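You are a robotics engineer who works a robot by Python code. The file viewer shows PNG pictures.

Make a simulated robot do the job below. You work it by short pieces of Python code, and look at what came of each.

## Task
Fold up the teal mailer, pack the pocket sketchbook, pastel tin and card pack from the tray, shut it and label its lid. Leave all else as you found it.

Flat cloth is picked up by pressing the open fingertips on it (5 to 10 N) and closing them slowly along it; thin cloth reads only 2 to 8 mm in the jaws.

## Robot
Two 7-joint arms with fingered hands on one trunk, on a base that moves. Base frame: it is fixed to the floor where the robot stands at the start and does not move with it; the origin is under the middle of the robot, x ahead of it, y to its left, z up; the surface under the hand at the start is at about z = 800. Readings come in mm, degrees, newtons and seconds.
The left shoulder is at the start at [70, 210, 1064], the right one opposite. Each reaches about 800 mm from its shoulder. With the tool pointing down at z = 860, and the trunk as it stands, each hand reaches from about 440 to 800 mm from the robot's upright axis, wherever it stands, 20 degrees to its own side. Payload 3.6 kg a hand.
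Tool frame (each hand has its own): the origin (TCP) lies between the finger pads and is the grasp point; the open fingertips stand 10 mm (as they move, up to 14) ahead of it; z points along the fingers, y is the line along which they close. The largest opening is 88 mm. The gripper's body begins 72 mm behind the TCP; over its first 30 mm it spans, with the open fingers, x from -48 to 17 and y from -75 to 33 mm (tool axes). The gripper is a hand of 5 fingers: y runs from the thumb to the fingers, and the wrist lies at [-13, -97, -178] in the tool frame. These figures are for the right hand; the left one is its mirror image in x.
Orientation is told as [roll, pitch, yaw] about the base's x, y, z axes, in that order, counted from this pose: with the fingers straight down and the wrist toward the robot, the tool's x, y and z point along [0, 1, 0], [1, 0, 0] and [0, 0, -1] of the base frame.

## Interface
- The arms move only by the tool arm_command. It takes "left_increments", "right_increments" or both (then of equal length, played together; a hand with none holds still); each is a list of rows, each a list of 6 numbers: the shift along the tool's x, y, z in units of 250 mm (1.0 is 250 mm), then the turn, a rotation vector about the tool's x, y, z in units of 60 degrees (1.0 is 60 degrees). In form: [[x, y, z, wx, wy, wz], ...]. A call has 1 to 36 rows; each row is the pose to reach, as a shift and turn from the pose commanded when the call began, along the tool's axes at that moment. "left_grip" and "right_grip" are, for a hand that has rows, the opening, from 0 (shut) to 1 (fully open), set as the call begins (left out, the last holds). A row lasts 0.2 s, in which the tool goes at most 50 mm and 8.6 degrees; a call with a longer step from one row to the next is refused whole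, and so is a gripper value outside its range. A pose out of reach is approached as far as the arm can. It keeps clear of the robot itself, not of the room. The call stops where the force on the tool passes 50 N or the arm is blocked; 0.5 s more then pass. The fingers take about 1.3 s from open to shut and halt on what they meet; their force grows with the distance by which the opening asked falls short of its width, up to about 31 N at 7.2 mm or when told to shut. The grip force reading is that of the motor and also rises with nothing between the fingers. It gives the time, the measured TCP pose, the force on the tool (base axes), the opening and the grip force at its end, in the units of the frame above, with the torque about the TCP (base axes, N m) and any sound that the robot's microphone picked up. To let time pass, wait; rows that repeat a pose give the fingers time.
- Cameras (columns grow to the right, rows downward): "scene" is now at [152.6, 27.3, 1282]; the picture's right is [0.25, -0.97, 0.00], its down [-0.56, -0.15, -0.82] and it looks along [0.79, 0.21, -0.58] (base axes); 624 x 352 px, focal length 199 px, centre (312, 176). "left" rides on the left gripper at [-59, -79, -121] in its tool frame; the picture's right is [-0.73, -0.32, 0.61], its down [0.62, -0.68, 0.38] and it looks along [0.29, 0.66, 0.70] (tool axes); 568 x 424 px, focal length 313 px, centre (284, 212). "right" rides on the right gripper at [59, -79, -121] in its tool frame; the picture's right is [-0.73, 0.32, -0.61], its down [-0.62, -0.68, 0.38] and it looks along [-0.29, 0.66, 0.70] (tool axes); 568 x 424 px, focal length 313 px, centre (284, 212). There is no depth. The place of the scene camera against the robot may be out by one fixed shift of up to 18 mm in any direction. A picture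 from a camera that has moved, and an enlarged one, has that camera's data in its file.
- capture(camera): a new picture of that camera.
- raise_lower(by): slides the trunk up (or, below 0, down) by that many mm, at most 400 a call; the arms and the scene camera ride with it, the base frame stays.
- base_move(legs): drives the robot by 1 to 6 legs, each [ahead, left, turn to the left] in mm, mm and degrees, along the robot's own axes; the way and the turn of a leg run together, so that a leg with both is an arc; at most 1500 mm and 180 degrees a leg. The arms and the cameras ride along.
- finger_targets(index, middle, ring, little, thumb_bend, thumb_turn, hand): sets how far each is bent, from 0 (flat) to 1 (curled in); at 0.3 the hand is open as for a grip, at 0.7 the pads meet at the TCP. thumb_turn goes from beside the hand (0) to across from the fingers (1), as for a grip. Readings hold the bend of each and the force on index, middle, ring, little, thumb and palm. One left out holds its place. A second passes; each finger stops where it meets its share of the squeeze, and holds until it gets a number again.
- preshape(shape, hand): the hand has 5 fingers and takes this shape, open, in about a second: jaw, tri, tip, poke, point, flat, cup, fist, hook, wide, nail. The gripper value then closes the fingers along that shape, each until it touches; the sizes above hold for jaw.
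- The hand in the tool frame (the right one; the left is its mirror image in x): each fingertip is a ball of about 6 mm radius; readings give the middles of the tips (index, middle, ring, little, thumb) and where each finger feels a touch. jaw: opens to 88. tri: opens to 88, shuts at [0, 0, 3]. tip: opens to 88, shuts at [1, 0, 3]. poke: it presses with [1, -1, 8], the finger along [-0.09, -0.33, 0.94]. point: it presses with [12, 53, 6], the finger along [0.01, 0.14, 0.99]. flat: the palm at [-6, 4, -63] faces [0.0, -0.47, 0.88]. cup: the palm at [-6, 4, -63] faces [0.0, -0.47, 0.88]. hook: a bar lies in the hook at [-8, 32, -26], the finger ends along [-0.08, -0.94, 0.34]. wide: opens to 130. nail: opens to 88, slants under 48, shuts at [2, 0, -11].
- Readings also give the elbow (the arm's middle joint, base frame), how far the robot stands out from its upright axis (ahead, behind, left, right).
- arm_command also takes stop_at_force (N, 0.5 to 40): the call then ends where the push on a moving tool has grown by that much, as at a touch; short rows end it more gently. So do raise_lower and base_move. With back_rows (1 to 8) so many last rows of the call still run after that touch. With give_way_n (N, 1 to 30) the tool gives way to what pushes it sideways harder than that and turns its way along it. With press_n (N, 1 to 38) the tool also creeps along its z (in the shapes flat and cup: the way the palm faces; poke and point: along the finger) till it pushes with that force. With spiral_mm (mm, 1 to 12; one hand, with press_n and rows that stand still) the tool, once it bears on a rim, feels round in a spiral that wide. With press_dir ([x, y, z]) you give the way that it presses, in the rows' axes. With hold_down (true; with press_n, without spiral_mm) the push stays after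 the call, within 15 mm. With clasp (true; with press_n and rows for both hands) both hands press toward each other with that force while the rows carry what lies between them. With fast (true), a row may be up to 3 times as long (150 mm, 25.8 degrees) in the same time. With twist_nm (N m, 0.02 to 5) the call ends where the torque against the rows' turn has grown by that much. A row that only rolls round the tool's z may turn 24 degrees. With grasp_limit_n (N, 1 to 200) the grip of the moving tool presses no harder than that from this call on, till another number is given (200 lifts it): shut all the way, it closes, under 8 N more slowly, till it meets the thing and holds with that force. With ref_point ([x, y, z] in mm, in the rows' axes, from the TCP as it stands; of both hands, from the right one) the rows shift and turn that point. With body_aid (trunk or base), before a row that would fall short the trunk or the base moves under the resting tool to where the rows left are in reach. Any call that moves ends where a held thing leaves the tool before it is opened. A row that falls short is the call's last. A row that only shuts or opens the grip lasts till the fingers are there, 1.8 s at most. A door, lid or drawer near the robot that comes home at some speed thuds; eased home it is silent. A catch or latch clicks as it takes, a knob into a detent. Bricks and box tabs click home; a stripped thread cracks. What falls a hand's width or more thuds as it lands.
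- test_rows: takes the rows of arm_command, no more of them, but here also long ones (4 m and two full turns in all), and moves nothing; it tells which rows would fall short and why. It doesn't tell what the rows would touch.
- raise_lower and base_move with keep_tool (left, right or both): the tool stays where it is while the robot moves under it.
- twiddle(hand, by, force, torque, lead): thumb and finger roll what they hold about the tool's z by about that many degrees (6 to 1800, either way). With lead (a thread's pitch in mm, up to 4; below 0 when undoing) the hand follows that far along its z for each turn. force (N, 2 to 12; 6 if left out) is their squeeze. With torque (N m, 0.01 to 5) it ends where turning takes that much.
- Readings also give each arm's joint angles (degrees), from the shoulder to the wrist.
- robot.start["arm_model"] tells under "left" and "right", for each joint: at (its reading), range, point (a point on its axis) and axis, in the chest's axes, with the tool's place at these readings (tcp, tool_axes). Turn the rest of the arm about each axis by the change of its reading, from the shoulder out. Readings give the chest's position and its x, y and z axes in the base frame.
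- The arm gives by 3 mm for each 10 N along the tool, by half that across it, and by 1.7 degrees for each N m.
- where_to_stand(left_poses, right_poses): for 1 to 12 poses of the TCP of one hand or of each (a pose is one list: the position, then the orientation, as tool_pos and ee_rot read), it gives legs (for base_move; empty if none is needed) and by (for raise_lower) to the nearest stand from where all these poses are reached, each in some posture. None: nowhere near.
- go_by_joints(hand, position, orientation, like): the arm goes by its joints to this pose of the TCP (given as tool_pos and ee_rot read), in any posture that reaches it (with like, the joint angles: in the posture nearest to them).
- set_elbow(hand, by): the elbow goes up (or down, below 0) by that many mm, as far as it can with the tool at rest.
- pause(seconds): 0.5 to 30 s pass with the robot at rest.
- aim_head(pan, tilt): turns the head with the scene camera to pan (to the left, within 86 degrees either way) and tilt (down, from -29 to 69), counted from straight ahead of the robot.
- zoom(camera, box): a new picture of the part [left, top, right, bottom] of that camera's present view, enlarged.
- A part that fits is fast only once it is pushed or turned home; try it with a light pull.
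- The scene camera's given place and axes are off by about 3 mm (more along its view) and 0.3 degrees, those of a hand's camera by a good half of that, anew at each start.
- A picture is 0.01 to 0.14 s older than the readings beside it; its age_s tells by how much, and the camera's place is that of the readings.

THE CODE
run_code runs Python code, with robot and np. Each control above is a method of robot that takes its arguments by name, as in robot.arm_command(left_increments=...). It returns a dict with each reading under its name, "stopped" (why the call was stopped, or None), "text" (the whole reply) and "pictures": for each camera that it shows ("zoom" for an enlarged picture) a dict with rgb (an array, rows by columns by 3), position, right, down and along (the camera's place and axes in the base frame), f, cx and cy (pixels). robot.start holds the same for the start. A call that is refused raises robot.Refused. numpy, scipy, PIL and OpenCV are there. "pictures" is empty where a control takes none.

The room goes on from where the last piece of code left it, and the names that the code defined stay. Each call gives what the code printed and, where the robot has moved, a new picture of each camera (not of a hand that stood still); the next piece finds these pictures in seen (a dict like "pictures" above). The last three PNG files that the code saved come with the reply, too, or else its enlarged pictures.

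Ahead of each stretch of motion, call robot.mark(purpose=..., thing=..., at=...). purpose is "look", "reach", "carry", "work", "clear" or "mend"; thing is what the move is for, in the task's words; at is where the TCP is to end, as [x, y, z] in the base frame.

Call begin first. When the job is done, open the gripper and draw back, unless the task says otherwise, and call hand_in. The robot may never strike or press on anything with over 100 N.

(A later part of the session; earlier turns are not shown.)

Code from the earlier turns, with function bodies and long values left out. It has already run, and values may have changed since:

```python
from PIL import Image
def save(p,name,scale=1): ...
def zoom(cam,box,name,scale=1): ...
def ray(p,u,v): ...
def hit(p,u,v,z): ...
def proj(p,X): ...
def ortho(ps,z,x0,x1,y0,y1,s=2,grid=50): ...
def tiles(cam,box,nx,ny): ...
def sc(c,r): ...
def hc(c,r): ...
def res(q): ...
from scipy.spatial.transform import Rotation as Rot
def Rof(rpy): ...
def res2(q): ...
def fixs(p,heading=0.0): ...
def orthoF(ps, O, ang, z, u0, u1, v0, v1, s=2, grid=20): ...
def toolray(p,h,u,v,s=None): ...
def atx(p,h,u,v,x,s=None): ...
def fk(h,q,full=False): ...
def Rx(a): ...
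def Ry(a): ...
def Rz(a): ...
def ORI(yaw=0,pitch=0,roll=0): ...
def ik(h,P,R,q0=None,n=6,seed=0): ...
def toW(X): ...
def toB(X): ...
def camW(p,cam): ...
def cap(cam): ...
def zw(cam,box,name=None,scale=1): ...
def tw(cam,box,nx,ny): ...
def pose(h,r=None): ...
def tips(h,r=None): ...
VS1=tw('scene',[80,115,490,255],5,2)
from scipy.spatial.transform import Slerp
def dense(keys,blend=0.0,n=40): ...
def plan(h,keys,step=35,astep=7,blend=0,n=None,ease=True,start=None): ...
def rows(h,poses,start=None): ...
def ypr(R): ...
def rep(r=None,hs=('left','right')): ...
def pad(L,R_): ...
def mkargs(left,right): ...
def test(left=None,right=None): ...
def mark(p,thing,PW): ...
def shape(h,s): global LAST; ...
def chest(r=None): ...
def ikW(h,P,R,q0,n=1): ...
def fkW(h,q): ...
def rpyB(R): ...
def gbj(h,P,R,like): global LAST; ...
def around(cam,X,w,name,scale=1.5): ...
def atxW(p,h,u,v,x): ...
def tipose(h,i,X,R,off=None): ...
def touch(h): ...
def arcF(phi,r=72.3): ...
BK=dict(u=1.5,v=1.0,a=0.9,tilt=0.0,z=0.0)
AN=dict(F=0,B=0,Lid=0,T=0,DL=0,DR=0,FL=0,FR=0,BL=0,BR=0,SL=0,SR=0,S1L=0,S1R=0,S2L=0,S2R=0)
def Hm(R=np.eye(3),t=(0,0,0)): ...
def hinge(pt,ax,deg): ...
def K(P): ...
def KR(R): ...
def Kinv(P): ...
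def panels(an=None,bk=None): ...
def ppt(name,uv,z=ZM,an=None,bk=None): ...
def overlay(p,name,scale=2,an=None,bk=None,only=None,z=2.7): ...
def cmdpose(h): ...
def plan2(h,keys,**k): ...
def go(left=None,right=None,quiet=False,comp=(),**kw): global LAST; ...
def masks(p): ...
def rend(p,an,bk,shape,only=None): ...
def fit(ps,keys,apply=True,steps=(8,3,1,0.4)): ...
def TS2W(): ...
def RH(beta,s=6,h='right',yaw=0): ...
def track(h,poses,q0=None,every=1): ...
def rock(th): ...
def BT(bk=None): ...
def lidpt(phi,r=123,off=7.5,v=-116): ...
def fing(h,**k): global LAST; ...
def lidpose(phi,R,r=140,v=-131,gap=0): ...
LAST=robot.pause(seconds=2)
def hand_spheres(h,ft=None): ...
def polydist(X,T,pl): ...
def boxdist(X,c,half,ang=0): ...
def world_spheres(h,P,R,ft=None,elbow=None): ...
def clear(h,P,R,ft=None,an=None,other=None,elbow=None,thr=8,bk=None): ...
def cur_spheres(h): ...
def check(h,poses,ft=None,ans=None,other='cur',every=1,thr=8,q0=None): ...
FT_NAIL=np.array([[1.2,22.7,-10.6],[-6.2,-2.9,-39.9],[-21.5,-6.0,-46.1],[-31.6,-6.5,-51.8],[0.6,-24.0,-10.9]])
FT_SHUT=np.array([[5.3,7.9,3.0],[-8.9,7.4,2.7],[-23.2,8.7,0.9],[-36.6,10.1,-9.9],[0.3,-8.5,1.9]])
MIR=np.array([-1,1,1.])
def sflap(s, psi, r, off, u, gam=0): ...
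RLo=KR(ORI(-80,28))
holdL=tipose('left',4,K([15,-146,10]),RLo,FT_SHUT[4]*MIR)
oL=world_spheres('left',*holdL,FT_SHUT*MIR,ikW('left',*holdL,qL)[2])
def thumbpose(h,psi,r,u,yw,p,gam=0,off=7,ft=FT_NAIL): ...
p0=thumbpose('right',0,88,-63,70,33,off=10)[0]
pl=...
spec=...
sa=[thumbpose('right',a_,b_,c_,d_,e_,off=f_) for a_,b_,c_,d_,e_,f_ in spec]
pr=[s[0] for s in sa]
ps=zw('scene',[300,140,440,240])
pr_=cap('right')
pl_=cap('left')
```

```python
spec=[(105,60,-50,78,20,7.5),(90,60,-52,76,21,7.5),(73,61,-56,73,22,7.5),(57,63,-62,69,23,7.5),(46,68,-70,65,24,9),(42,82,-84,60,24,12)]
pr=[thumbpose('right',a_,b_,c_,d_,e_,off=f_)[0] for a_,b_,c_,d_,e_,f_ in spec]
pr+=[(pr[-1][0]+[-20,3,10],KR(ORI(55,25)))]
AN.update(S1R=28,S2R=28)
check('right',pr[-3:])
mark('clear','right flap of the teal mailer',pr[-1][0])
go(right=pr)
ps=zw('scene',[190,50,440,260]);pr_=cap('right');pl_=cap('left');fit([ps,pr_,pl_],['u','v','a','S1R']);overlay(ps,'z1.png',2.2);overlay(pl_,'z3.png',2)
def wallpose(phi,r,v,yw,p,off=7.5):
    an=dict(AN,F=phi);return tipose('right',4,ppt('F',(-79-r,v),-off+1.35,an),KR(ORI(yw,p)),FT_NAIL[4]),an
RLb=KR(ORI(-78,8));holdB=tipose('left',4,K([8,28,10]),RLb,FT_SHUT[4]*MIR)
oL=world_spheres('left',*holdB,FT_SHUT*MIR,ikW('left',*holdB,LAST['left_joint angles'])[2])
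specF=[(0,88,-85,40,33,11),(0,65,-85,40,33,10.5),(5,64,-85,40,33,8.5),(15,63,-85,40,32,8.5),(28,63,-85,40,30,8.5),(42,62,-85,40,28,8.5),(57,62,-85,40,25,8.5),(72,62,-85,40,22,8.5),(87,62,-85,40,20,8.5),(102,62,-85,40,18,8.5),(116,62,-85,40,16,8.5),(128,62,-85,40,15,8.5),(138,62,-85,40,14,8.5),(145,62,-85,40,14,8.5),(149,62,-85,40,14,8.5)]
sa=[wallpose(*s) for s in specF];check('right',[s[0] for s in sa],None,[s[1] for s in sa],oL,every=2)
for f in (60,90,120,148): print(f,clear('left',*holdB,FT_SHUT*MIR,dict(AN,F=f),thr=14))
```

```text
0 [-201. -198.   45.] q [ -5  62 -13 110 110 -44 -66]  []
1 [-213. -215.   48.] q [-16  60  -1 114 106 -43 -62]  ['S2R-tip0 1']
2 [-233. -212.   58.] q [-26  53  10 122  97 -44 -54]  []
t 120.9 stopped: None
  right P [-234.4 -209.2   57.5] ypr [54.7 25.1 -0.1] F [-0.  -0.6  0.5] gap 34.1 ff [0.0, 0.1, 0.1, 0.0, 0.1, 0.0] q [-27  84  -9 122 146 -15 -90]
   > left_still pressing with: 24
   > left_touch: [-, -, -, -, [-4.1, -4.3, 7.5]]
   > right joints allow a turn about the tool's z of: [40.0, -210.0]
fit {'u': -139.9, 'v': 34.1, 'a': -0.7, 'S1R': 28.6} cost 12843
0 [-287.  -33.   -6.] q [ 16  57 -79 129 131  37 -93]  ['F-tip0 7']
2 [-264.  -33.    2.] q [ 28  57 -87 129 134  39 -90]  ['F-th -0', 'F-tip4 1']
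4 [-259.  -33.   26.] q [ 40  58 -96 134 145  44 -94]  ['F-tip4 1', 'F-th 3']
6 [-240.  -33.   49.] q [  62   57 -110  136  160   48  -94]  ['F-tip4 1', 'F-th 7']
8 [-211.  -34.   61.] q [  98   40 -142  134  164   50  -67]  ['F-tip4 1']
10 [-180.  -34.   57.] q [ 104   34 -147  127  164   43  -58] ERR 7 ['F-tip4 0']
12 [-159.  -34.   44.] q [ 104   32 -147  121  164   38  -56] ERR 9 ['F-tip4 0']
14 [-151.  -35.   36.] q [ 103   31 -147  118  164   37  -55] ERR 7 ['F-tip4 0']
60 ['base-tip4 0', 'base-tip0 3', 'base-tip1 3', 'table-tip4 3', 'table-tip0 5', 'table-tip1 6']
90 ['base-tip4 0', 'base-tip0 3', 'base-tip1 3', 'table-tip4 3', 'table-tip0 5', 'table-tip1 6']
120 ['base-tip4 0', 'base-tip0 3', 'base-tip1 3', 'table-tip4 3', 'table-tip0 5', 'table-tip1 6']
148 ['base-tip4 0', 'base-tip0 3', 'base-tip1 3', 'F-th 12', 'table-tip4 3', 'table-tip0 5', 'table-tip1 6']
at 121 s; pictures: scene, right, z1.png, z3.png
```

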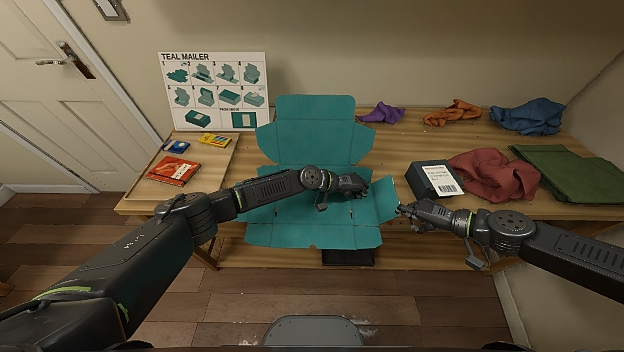

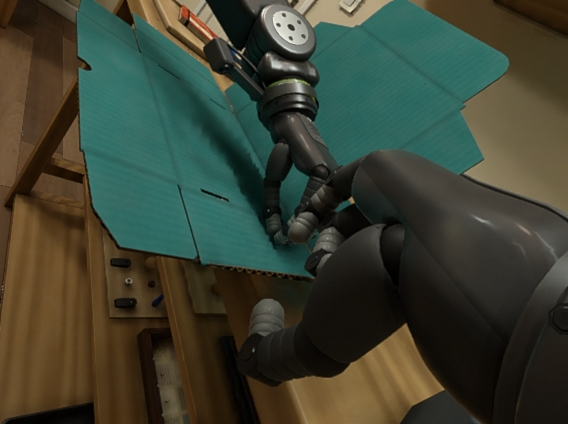

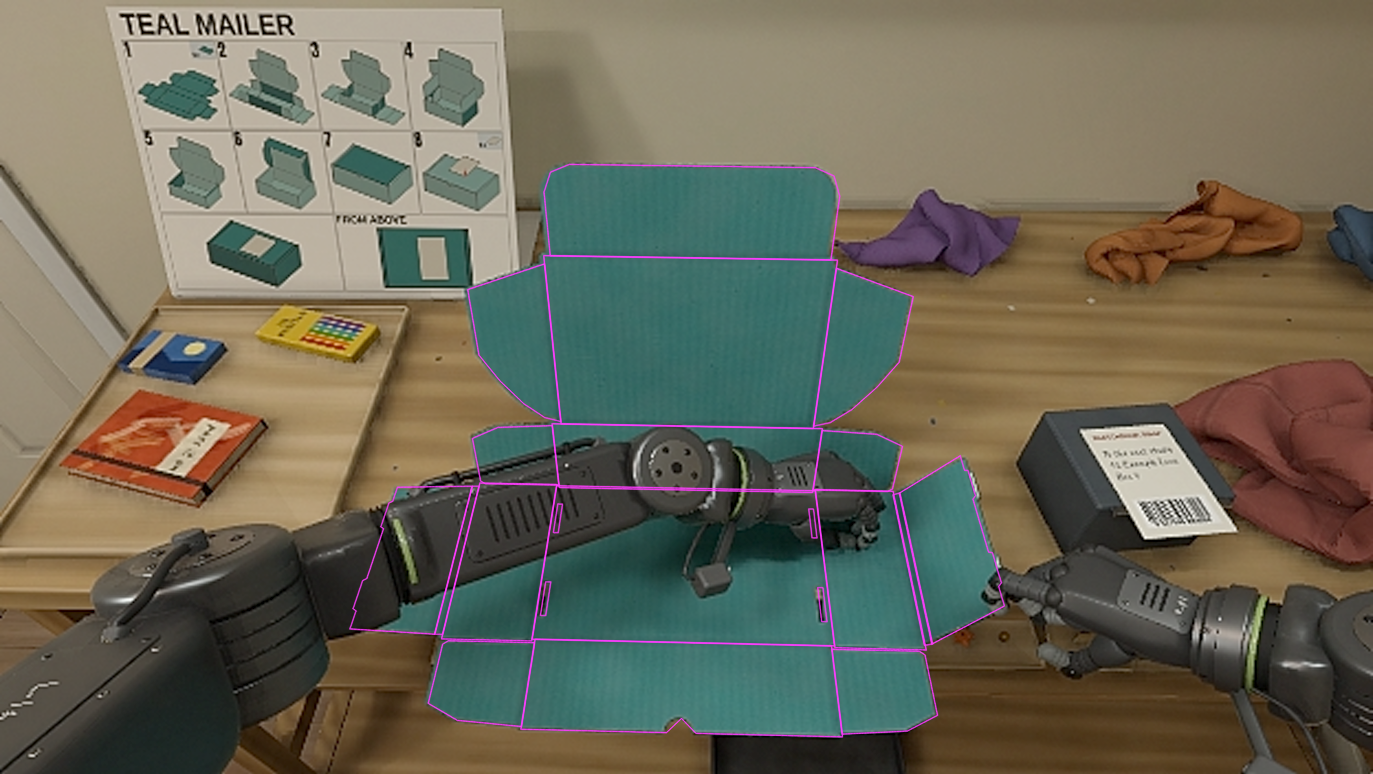

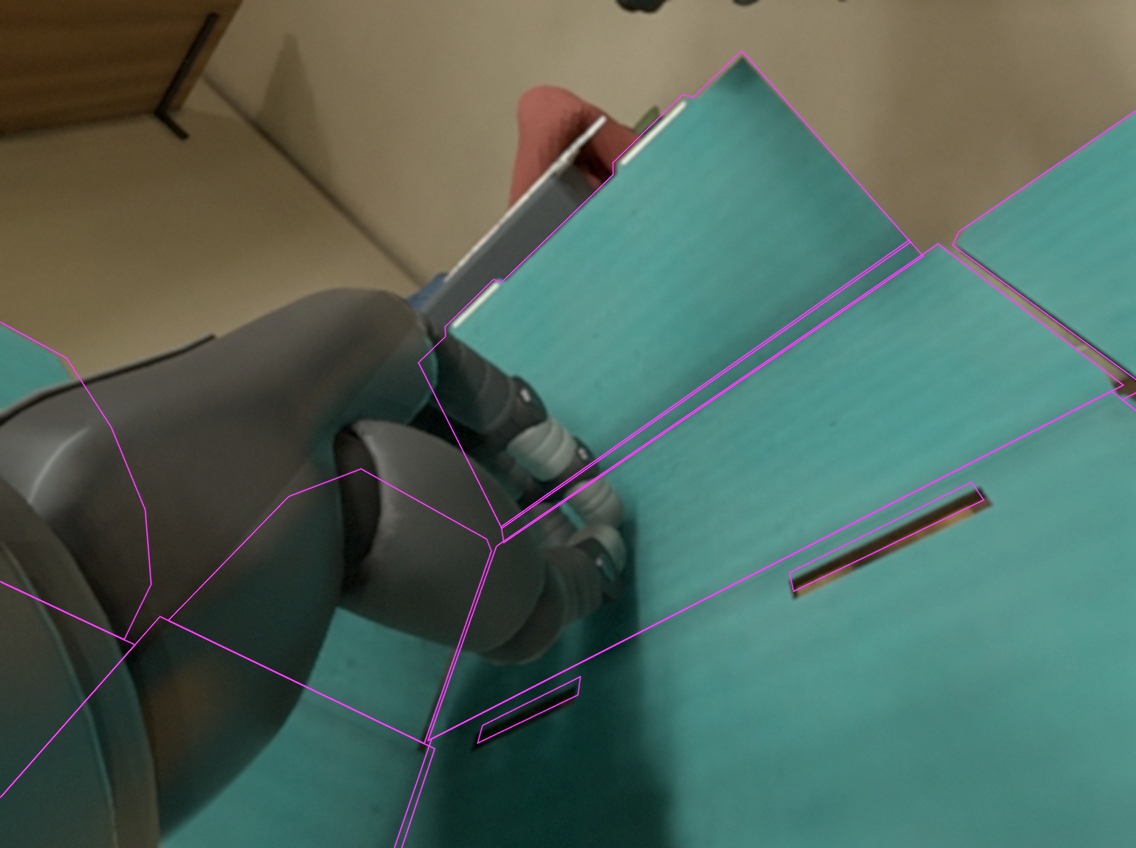

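```python
sa=[wallpose(*s) for s in specF];pF=[s[0] for s in sa]
pr=plan('right',[(pF[0][0]+[-5,-70,40],pF[0][1]),(pF[0][0]+[-2,0,22],pF[0][1]),pF[0]],blend=20,step=30)
print(len(pr));test(right=pr+pF[1:])
for q0 in ([-27,84,-9,122,146,-15,-90],[-27,50,10,122,97,-44,-54]):
    print('--');check('right',pr+pF[1:],None,[AN]*len(pr)+[s[1] for s in sa[1:]],oL,every=3,q0=q0)
print(toW(LAST['right_elbow']))
```

```text
9
TEST right hand would fall short: row 19, 20, 21, 22, 23 (row 19: joint 3, 5 at its end (1 is at the shoulder); short by 15.0 mm and 3.0 degrees; the last pose is in reach with the trunk moved by -50.0 mm; with body_aid the robot looks for a place from which the rows are in reach)
right fingertips at the last pose, as now bent (base frame): [[491.0, 198.0, 850.0], [466.0, 178.0, 872.0], [467.0, 163.0, 878.0], [469.0, 153.0, 884.0], [450.0, 179.0, 840.0]]
--
0 [-241. -197.   55.] q [-31  72  -2 124 112 -19 -62]  []
3 [-279. -128.   40.] q [ 18  80 -73 135 122  22 -73]  []
6 [-290.  -53.   22.] q [ 22  64 -84 135 132  39 -91]  []
9 [-264.  -33.   -5.] q [ 26  57 -86 127 133  38 -90]  ['F-th 1', 'F-tip4 3', 'F-tip0 7']
12 [-259.  -33.   26.] q [ 40  58 -96 134 145  44 -94]  ['F-tip4 1', 'F-th 3']
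15 [-226.  -33.   57.] q [  83   50 -127  135  164   50  -82]  ['F-tip4 1']
18 [-180.  -34.   57.] q [ 104   34 -147  127  164   43  -58] ERR 7 ['F-tip4 0']
21 [-154.  -35.   39.] q [ 103   31 -147  119  164   37  -55] ERR 8 ['F-tip4 0']
22 [-151.  -35.   36.] q [ 103   31 -147  118  164   37  -55] ERR 7 ['F-tip4 0']
--
0 [-241. -197.   55.] q [-28  50   9 124  92 -42 -52]  []
3 [-279. -128.   40.] q [-35  54  -8 135  46 -16 -11]  []
6 [-290.  -53.   22.] q [-23  47 -32 135 -10 -22  34]  []
9 [-264.  -33.   -5.] q [ -3  50 -53 127 -32 -25  62]  ['F-th 1', 'F-tip4 3', 'F-tip0 7']
12 [-259.  -33.   26.] q [  3  52 -54 134 -17 -33  53]  ['F-tip4 1', 'F-th 3']
15 [-226.  -33.   57.] q [ 20  52 -58 135   7 -46  44]  ['F-tip4 1']
18 [-180.  -34.   57.] q [ 39  51 -69 127  21 -48  43]  ['F-tip4 0']
21 [-154.  -35.   39.] q [ 43  48 -71 120  25 -46  41]  ['F-tip4 0']
22 [-151.  -35.   36.] q [ 42  48 -71 119  25 -45  40]  ['F-tip4 0']
[-536.0823113  -482.71726509  320.7       ]
at 121 s; pictures: scene
```

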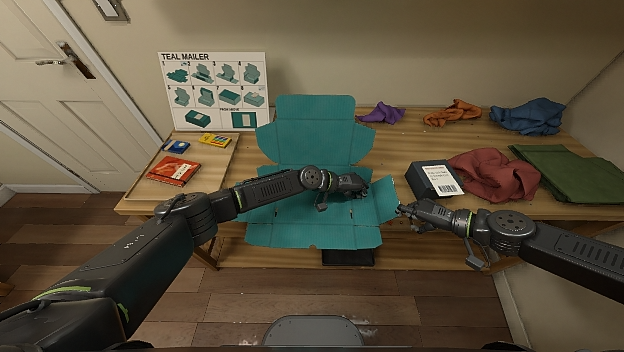

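```python
mark('reach','front wall of the teal mailer',pF[0][0])
LAST=robot.set_elbow(hand='right',by=-190);rep(hs=['right']);print(toW(LAST['right_elbow']))
pr=plan('right',[(pF[0][0]+[-5,-70,40],pF[0][1]),(pF[0][0]+[-2,0,22],pF[0][1]),pF[0]],blend=20,step=30)
t=test(right=pr+pF[1:])
if 'every row' in t['text']:
    pl=plan('left',[(pose('left')[0]+[0,10,22],pose('left')[1]),(holdB[0]+[0,-10,22],RLb),(holdB[0]+[0,0,6],RLb)],blend=20,n=len(pr))
    test(left=pl)
    go(pl,pr,comp=['left'])
    go(left=[(holdB[0]+[0,0,0],RLb)]*4,press_n=30,press_dir=[float(x) for x in RLb.T@np.array([0,0,-1.])],hold_down=True);touch('left')
    print(Kinv(tips('right')).round(1),Kinv(tips('left')).round(1))
    ps=zw('scene',[190,50,440,260]);pr_=cap('right');fit([ps,pr_],['u','v','a']);overlay(ps,'z1.png',2.2);overlay(pr_,'z2.png',2)
```

```text
t 122.8 stopped: None
  right P [-234.7 -209.1   57.8] ypr [54.7 25.1 -0.1] F [-0.1  0.7  0. ] gap 34.1 ff [0.0, 0.0, 0.0, 0.0, 0.0, 0.2] q [-22  38  16 122  89 -60 -54]
   > left_still pressing with: 24
   > left_touch: [-, -, -, -, [-4.2, -4.3, 6.9]]
[-609.90507876 -372.67227881  133.6       ]
TEST right hand would fall short: row 19, 20, 21, 22, 23 (row 19: the arm would meet the other arm; short by 6.0 mm and 1.0 degrees; the last pose is in reach with the trunk moved by -50.0 mm; with body_aid the robot looks for a place from which the rows are in reach)
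right fingertips at the last pose, as now bent (base frame): [[492.0, 198.0, 850.0], [466.0, 177.0, 872.0], [468.0, 163.0, 878.0], [470.0, 153.0, 884.0], [450.0, 179.0, 840.0]]
at 123 s; pictures: scene
```

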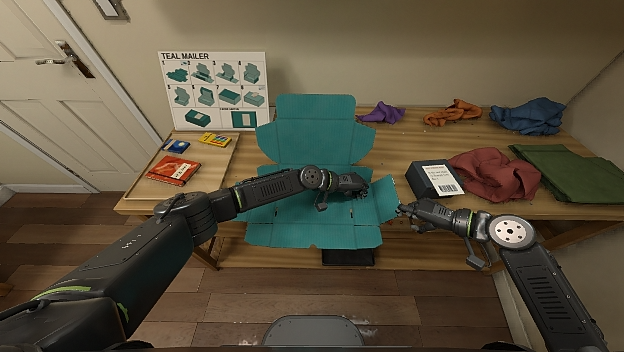

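```python
pl=plan('left',[(pose('left')[0]+[0,10,22],pose('left')[1]),(holdB[0]+[0,-10,22],RLb),(holdB[0]+[0,0,6],RLb)],blend=20,n=len(pr))
test(pl,pr)
go(pl,pr,comp=['left'])
go(left=[(holdB[0]+[0,0,0],RLb)]*4,press_n=30,press_dir=[float(x) for x in RLb.T@np.array([0,0,-1.])],hold_down=True);touch('left')
print(Kinv(tips('right')).round(1),Kinv(tips('left')).round(1))
ps=zw('scene',[190,50,440,260]);pr_=cap('right');fit([ps,pr_],['u','v','a']);overlay(ps,'z1.png',2.2);overlay(pr_,'z2.png',2)
sa=[wallpose(*s) for s in specF];pF=[s[0] for s in sa];test(right=pF[1:])
```

```text
TEST every row is in reach
left fingertips at the last pose, as now bent (base frame): [[509.0, 264.0, 807.0], [523.0, 264.0, 807.0], [537.0, 263.0, 810.0], [550.0, 262.0, 820.0], [513.0, 276.0, 809.0]]
right fingertips at the last pose, as now bent (base frame): [[354.0, 232.0, 815.0], [323.0, 209.0, 825.0], [323.0, 193.0, 830.0], [324.0, 182.0, 834.0], [318.0, 215.0, 790.0]]
t 125.2 stopped: None
  left P [-131.8   56.4   15.3] ypr [-78.7   7.7   0.2] F [-0.8  1.  -0.8] gap 5.8 ff [0.0, 0.0, 0.0, 0.0, 0.0, 0.0] q [ 70  36 -96  93  96 -32 -34]
  right P [-286.4  -34.6   -5.6] ypr [39.5 32.6 -0. ] F [0.2 0.4 0.1] gap 34.1 ff [0.1, 0.1, 0.1, 0.0, 0.0, 0.0] q [-35  14 -12 130  45 -31 -43]
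   > left joints allow a turn about the tool's z of: [110.0, 0.0]
   > right joints allow a turn about the tool's z of: [20.0, -240.0]
t 126.6 stopped: None
  left P [-129.8   57.5   14.9] ypr [-78.6   7.5   0.3] F [-4.5  9.1 31.7] gap 4.7 ff [0.0, 0.0, 0.0, 0.1, 31.5, 0.1] q [ 70  35 -96  92  97 -33 -35]
   > left_mean force: [-0.7, 8.58, 26.31]
   > left_still pressing with: 30
   > left_touch: [-, -, -, -, [-4.7, -10.4, 10.2]]
   > right_mean force: [0.25, -0.14, 0.15]
   > left joints allow a turn about the tool's z of: [100.0, 0.0]
  touch left 4 [-136.2   65.4    3.4] rel tip [-3.7  0.7 -7.7]
[[-136.1  -60.2   17. ]
 [-160.5  -90.5   27.2]
 [-156.8 -104.9   32.1]
 [-153.2 -114.9   36.2]
 [-167.1  -85.4   -7.9]] [[ 6.8 13.2 13.1]
 [20.4 17.4 12.8]
 [34.  19.  16.1]
 [47.1 21.7 25.7]
 [ 7.  30.7 11.1]]
fit {'u': -140.0, 'v': 74.5, 'a': -1.9} cost 9129
TEST every row is in reach
right fingertips at the last pose, as now bent (base frame): [[500.0, 238.0, 849.0], [474.0, 218.0, 870.0], [476.0, 203.0, 876.0], [477.0, 193.0, 882.0], [458.0, 220.0, 838.0]]
at 127 s; pictures: scene, right, left, z1.png, z2.png
```

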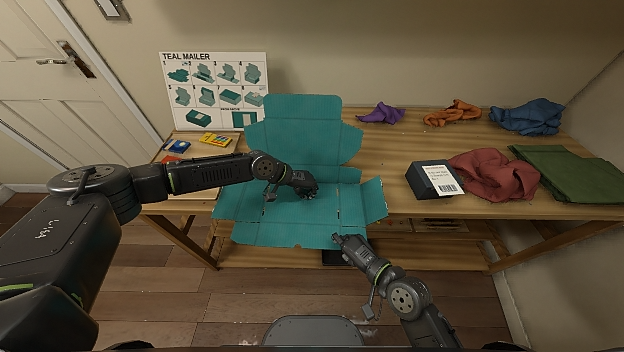

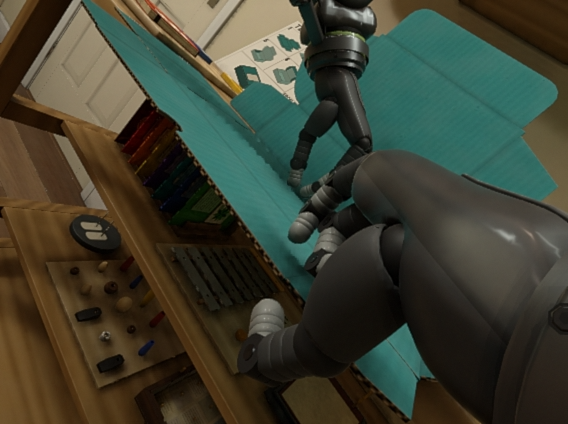

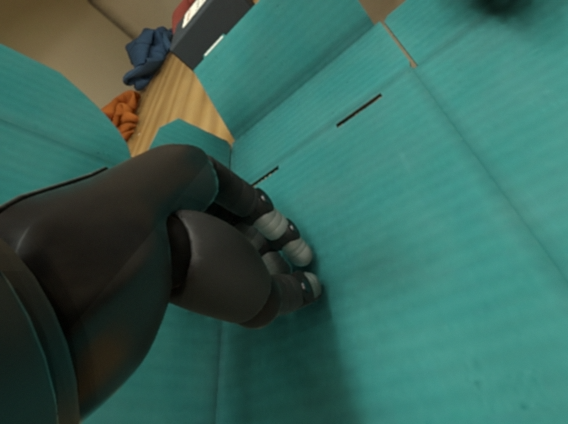

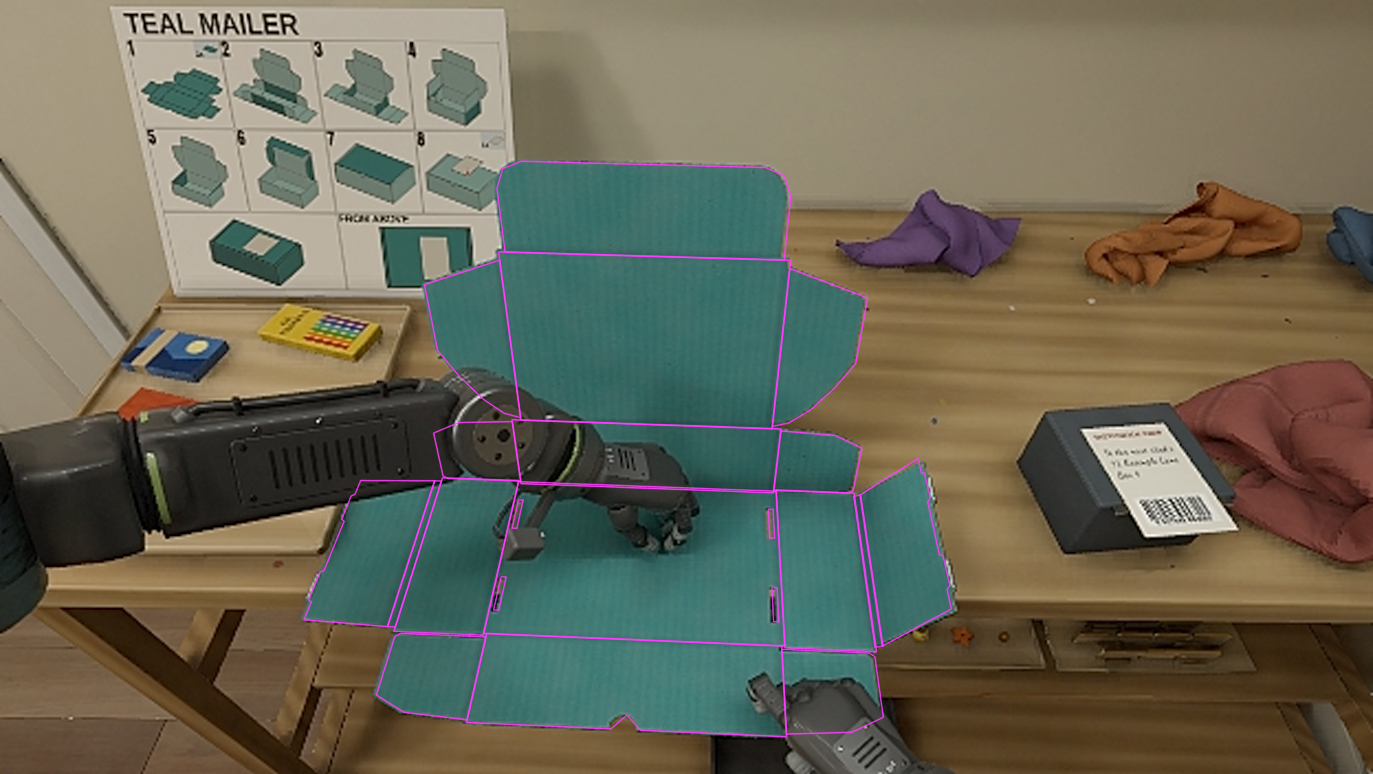

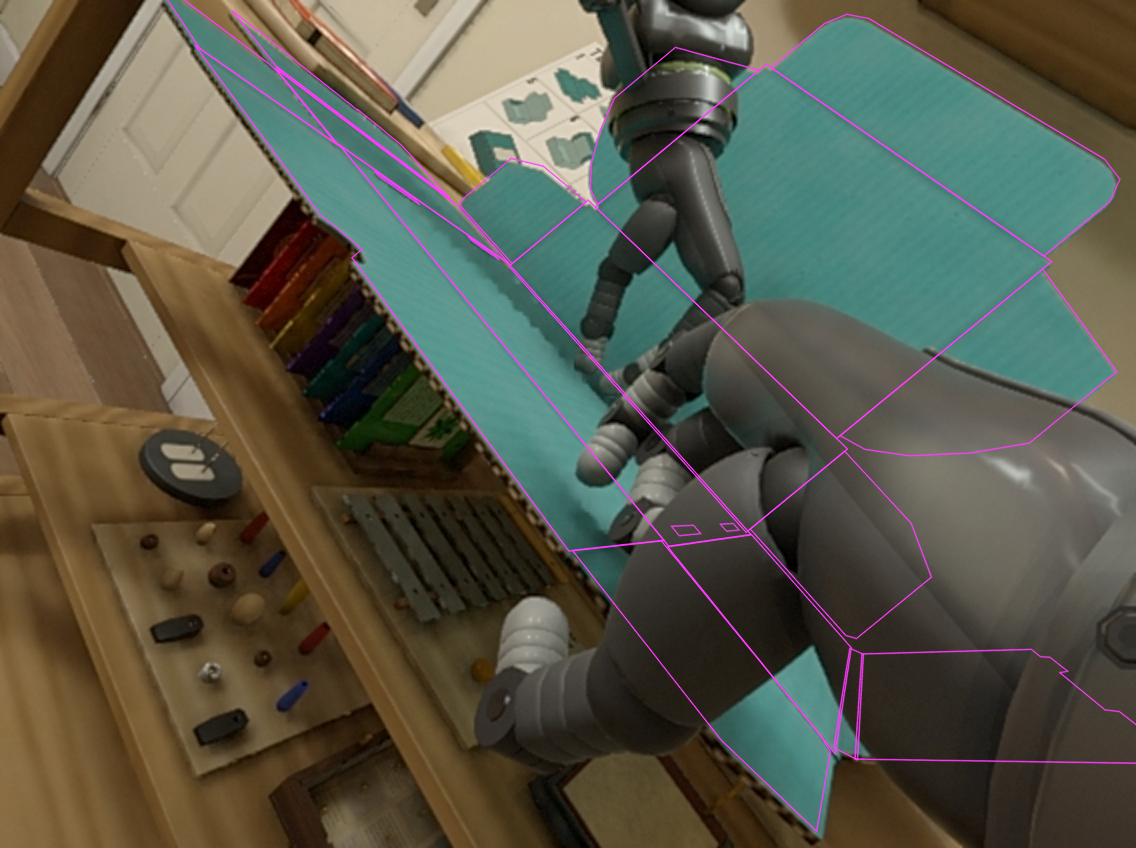

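```python
specF=[(f,r,-103,yw,p,o) for f,r,v,yw,p,o in specF]
sa=[wallpose(*s) for s in specF];pF=[s[0] for s in sa]
pF[0]=wallpose(0,78,-108,40,33,11)[0]
check('right',pF,None,[s[1] for s in sa]);test(right=pF)
Image.fromarray(np.hstack([ortho(VS1,10,-200,240,300,700,1.5,50),ortho(tw('scene',[120,120,250,215],2,1),10,-200,240,300,700,1.5,50)])).save('z1.png')
```

```text
0 [-280.  -13.   -6.] q [-24  30 -30 128   5 -23   7]  ['F-tip4 4', 'F-tip0 7']
1 [-266.   -8.   -5.] q [ -9  41 -45 127 -21 -26  45]  ['F-th 1', 'F-tip4 3', 'F-tip0 7', 'FR-th 5']
2 [-266.   -8.    2.] q [  0  47 -56 128 -30 -31  59]  ['F-th -0', 'F-tip4 1', 'FR-th 4']
3 [-264.   -8.   13.] q [  0  47 -55 130 -24 -33  55]  ['F-tip4 1', 'F-th 1', 'FR-th 5']
4 [-261.   -8.   26.] q [  2  46 -53 133 -16 -37  48]  ['F-tip4 1', 'F-th 3', 'FR-th 6']
5 [-253.   -8.   38.] q [  4  46 -51 135  -8 -41  42]  ['F-tip4 1', 'F-th 5', 'FR-th 8']
6 [-242.   -9.   49.] q [ 10  46 -53 135   0 -47  40]  ['F-tip4 1', 'F-th 7']
7 [-228.   -9.   57.] q [ 20  47 -59 135   5 -51  44]  ['F-tip4 1']
8 [-213.  -10.   61.] q [ 31  49 -67 133   9 -52  48]  ['F-tip4 1']
9 [-197.  -10.   61.] q [ 39  48 -72 130  13 -52  50]  ['F-tip4 0']
10 [-182.  -11.   57.] q [ 44  48 -75 126  17 -51  50]  ['F-tip4 0']
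11 [-170.  -11.   51.] q [ 46  47 -75 123  20 -50  48]  ['F-tip4 0', 'OTHER f0-f0 19']
12 [-161.  -12.   44.] q [ 46  46 -75 121  21 -49  47]  ['F-tip4 0', 'OTHER f0-f0 15']
13 [-156.  -12.   39.] q [ 45  45 -74 119  22 -48  45]  ['F-tip4 0', 'OTHER f0-f0 14']
14 [-153.  -12.   36.] q [ 45  44 -74 118  22 -48  44]  ['F-tip4 0', 'OTHER f0-f0 14']
TEST every row is in reach
right fingertips at the last pose, as now bent (base frame): [[495.0, 221.0, 849.0], [469.0, 201.0, 870.0], [471.0, 186.0, 876.0], [472.0, 176.0, 882.0], [453.0, 203.0, 838.0]]
at 127 s; pictures: scene, z1.png
```

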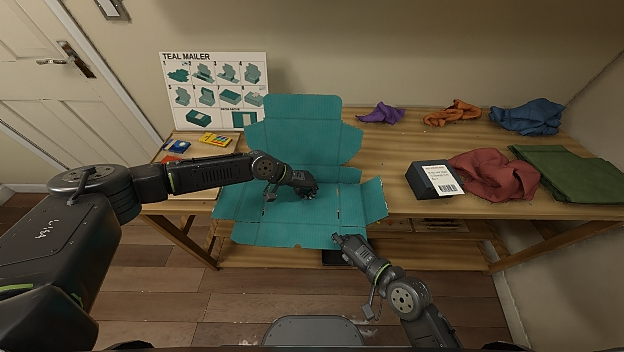

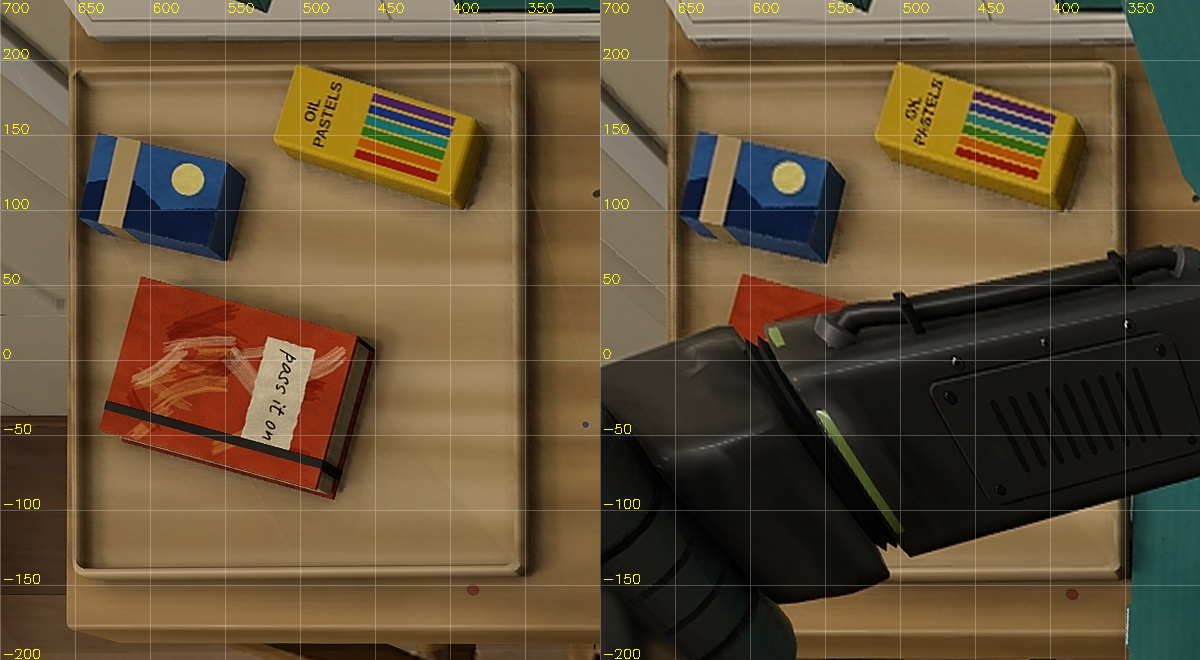

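```python
mark('work','fold up the front wall',pF[-1][0])
go(right=pF[:11]);touch('right');rep(hs=['left'])
AN.update(F=116)
ps=zw('scene',[190,50,440,260]);pr_=cap('right');pl_=cap('left');fit([ps,pr_],['u','v','a']);overlay(ps,'z1.png',2.2);overlay(pr_,'z2.png',2);overlay(pl_,'z3.png',2)
```

```text
t 129.4 stopped: None
  right P [-183.5   -9.3   58.1] ypr [38.  16.2  0.4] F [-3.   0.4 -1. ] gap 34.4 ff [0.1, 0.1, 0.0, 0.0, 4.6, 0.0] q [  2  12 -22 127  21 -71  -7]
   > left_still pressing with: 30
   > left_touch: [-, -, -, -, [-1.7, -11.2, 9.5]]
   > right_touch: [-, -, -, -, [1.0, -18.8, -5.7]]
   > right joints allow a turn about the tool's z of: [40.0, -270.0]
  touch right 4 [-199.6  -20.6   58.3] rel tip [ 5.3  3.2 -4.7]
t 129.4 stopped: None
  left P [-129.6   56.2   13.4] ypr [-78.4   7.7  -0.1] F [-2.3  5.2 30. ] gap 6.1 ff [0.0, 0.0, 0.0, 0.0, 29.1, 0.0] q [ 69  35 -96  92  97 -33 -35]
   > left_still pressing with: 30
   > left_touch: [-, -, -, -, [-1.7, -11.2, 9.5]]
   > right_touch: [-, -, -, -, [1.0, -18.8, -5.7]]
   > right joints allow a turn about the tool's z of: [40.0, -270.0]
fit {'u': -142.4, 'v': 75.1, 'a': -1.7} cost 8951
at 129 s; pictures: scene, right, z1.png, z2.png, z3.png
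```

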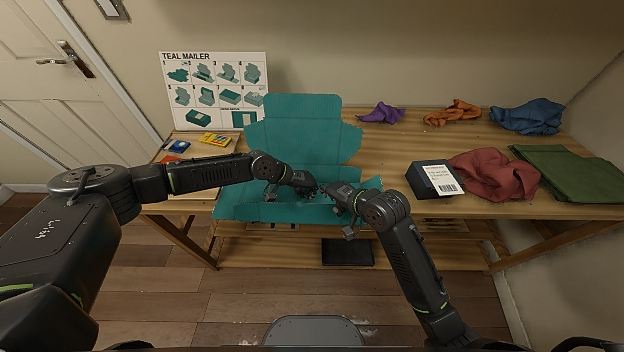

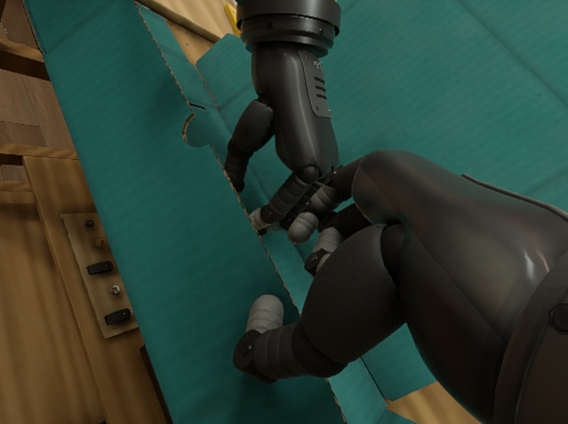

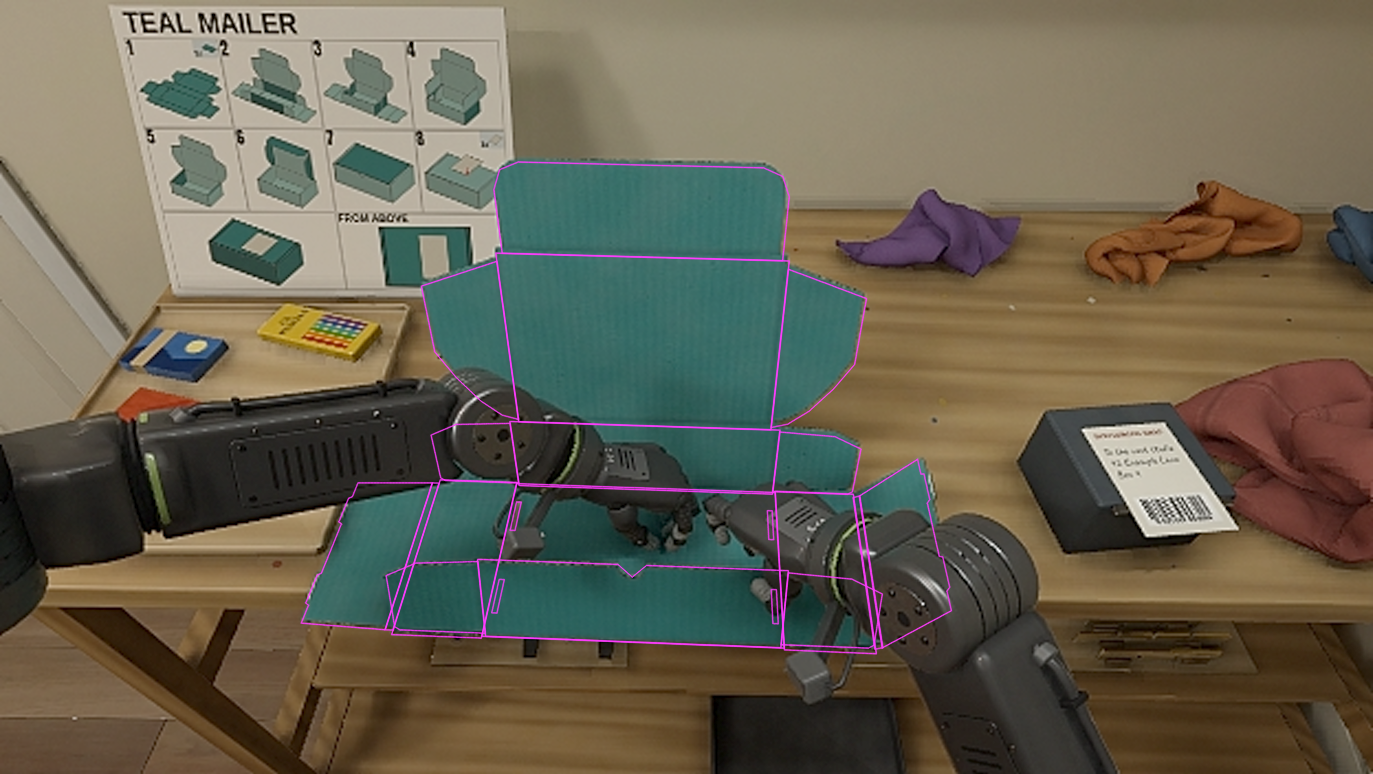

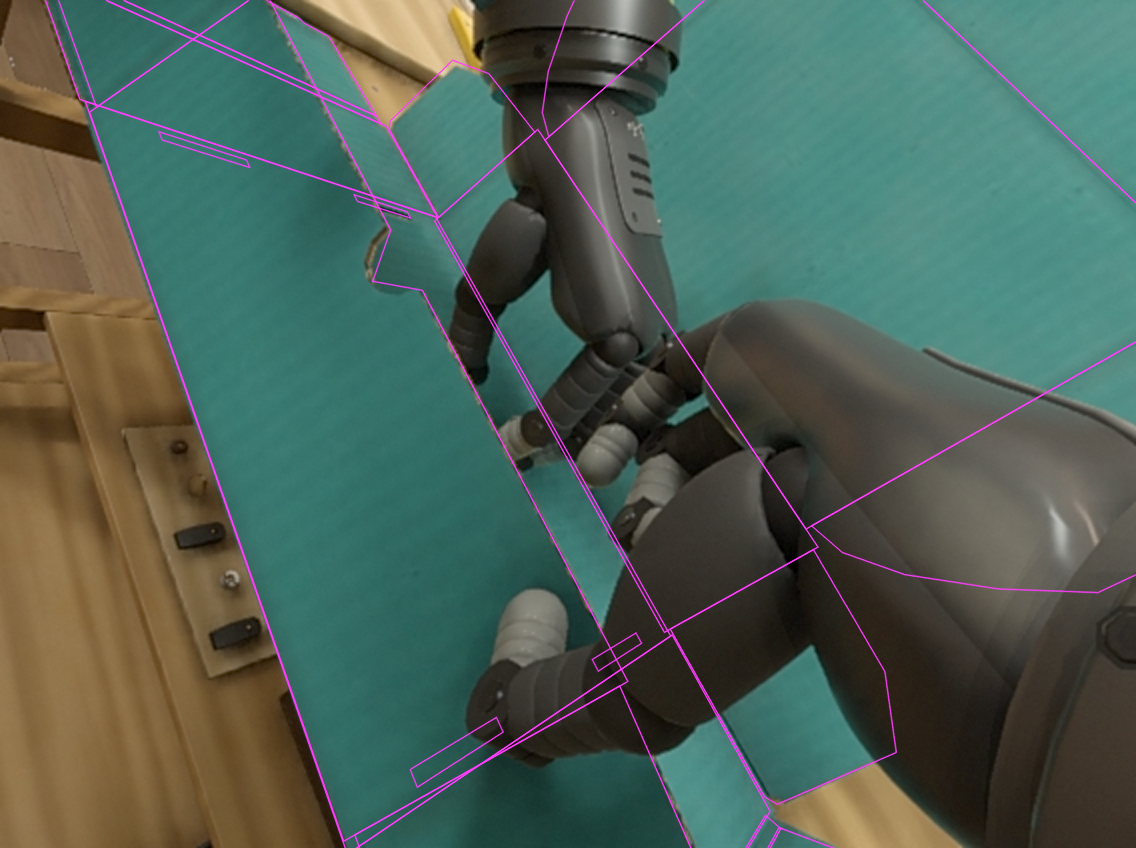

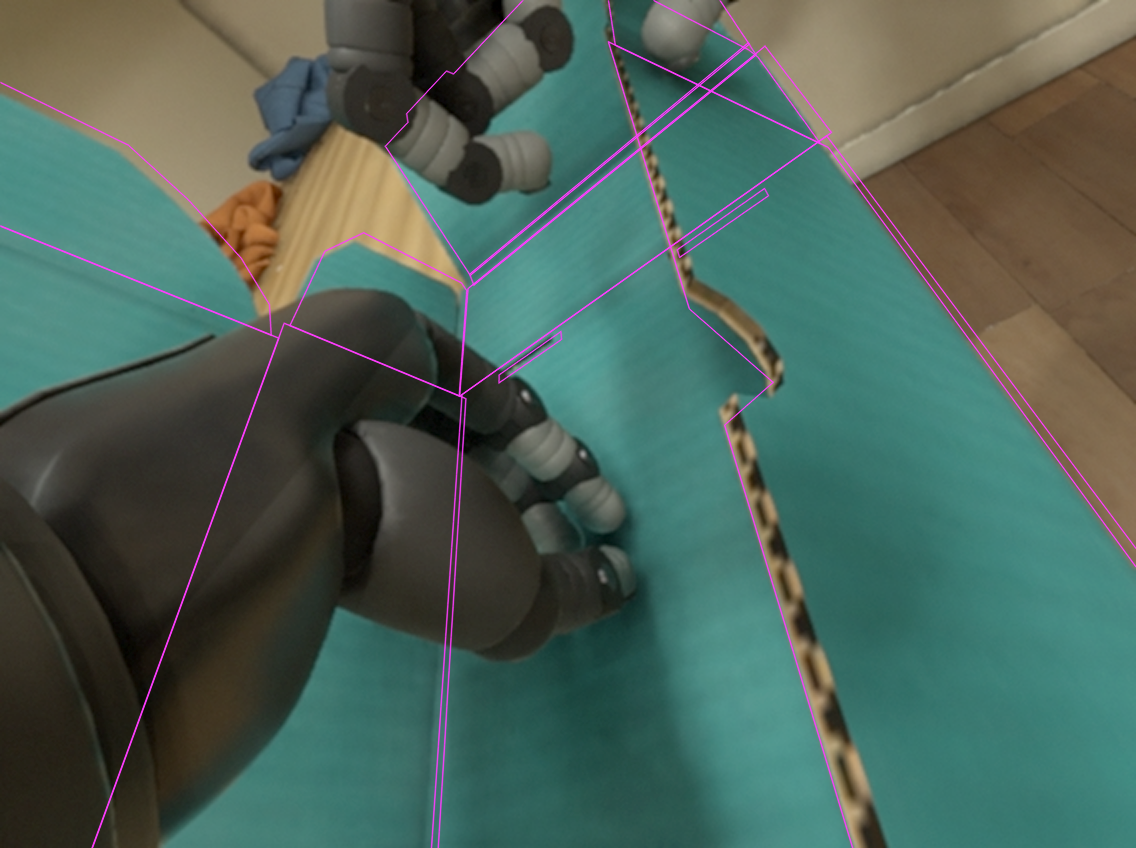

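```python
BK.update(u=-141.2,v=75,a=-1.7)
sa=[wallpose(f,r,-103,39,14,8.5) for f,r in ((126,60),(136,59),(144,58),(150,58),(153,58))];pr=[s[0] for s in sa]
check('right',pr[-2:],None,[s[1] for s in sa[-2:]])
go(right=pr+pr[-1:]*10);touch('right');rep(hs=['left'])
AN.update(F=148)
ps=zw('scene',[220,150,400,250]);pr_=cap('right');pl_=cap('left');overlay(ps,'z1.png',2.2);overlay(pr_,'z2.png',2);overlay(pl_,'z3.png',2)
```

```text
0 [-156.  -12.   33.] q [ 15  28 -38 119  23 -60  13]  ['F-tip4 2', 'OTHER f0-f0 13']
1 [-154.  -12.   30.] q [ 25  36 -51 118  23 -55  26]  ['F-tip4 2', 'OTHER f0-f0 13']
t 132.5 stopped: None
  right P [-155.6  -11.4   39.8] ypr [37.3 14.  -0.3] F [-8.1  2.4 17.4] gap 35.4 ff [0.0, 0.1, 0.1, 0.0, 22.1, 0.0] q [  7  15 -24 120  22 -68  -4]
   > left_mean force: [0.36, 3.87, 30.2]
   > left_still pressing with: 30
   > left_touch: [-, -, -, -, [-2.8, -10.7, 10.5]]
   > right_mean force: [-9.69, 4.14, 19.09]
   > right_touch: [-, -, -, -, [-1.8, -18.3, -4.2]]
   > right joints allow a turn about the tool's z of: [40.0, -220.0]
  touch right 4 [-169.5  -24.2   39.5] rel tip [ 8.8  0.7 -5.4]
t 132.5 stopped: None
  left P [-129.2   54.9   14.8] ypr [-78.4   7.9   0.3] F [ 0.5  3.6 30.5] gap 5.2 ff [0.0, 0.0, 0.1, 0.0, 30.2, 0.0] q [ 69  35 -96  91  97 -33 -36]
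   > left_mean force: [0.36, 3.87, 30.2]
   > left_still pressing with: 30
   > left_touch: [-, -, -, -, [-2.8, -10.7, 10.5]]
   > right_mean force: [-9.69, 4.14, 19.09]
   > right_touch: [-, -, -, -, [-1.8, -18.3, -4.2]]
   > right joints allow a turn about the tool's z of: [40.0, -220.0]
at 133 s; pictures: scene, right, z1.png, z2.png, z3.png
```

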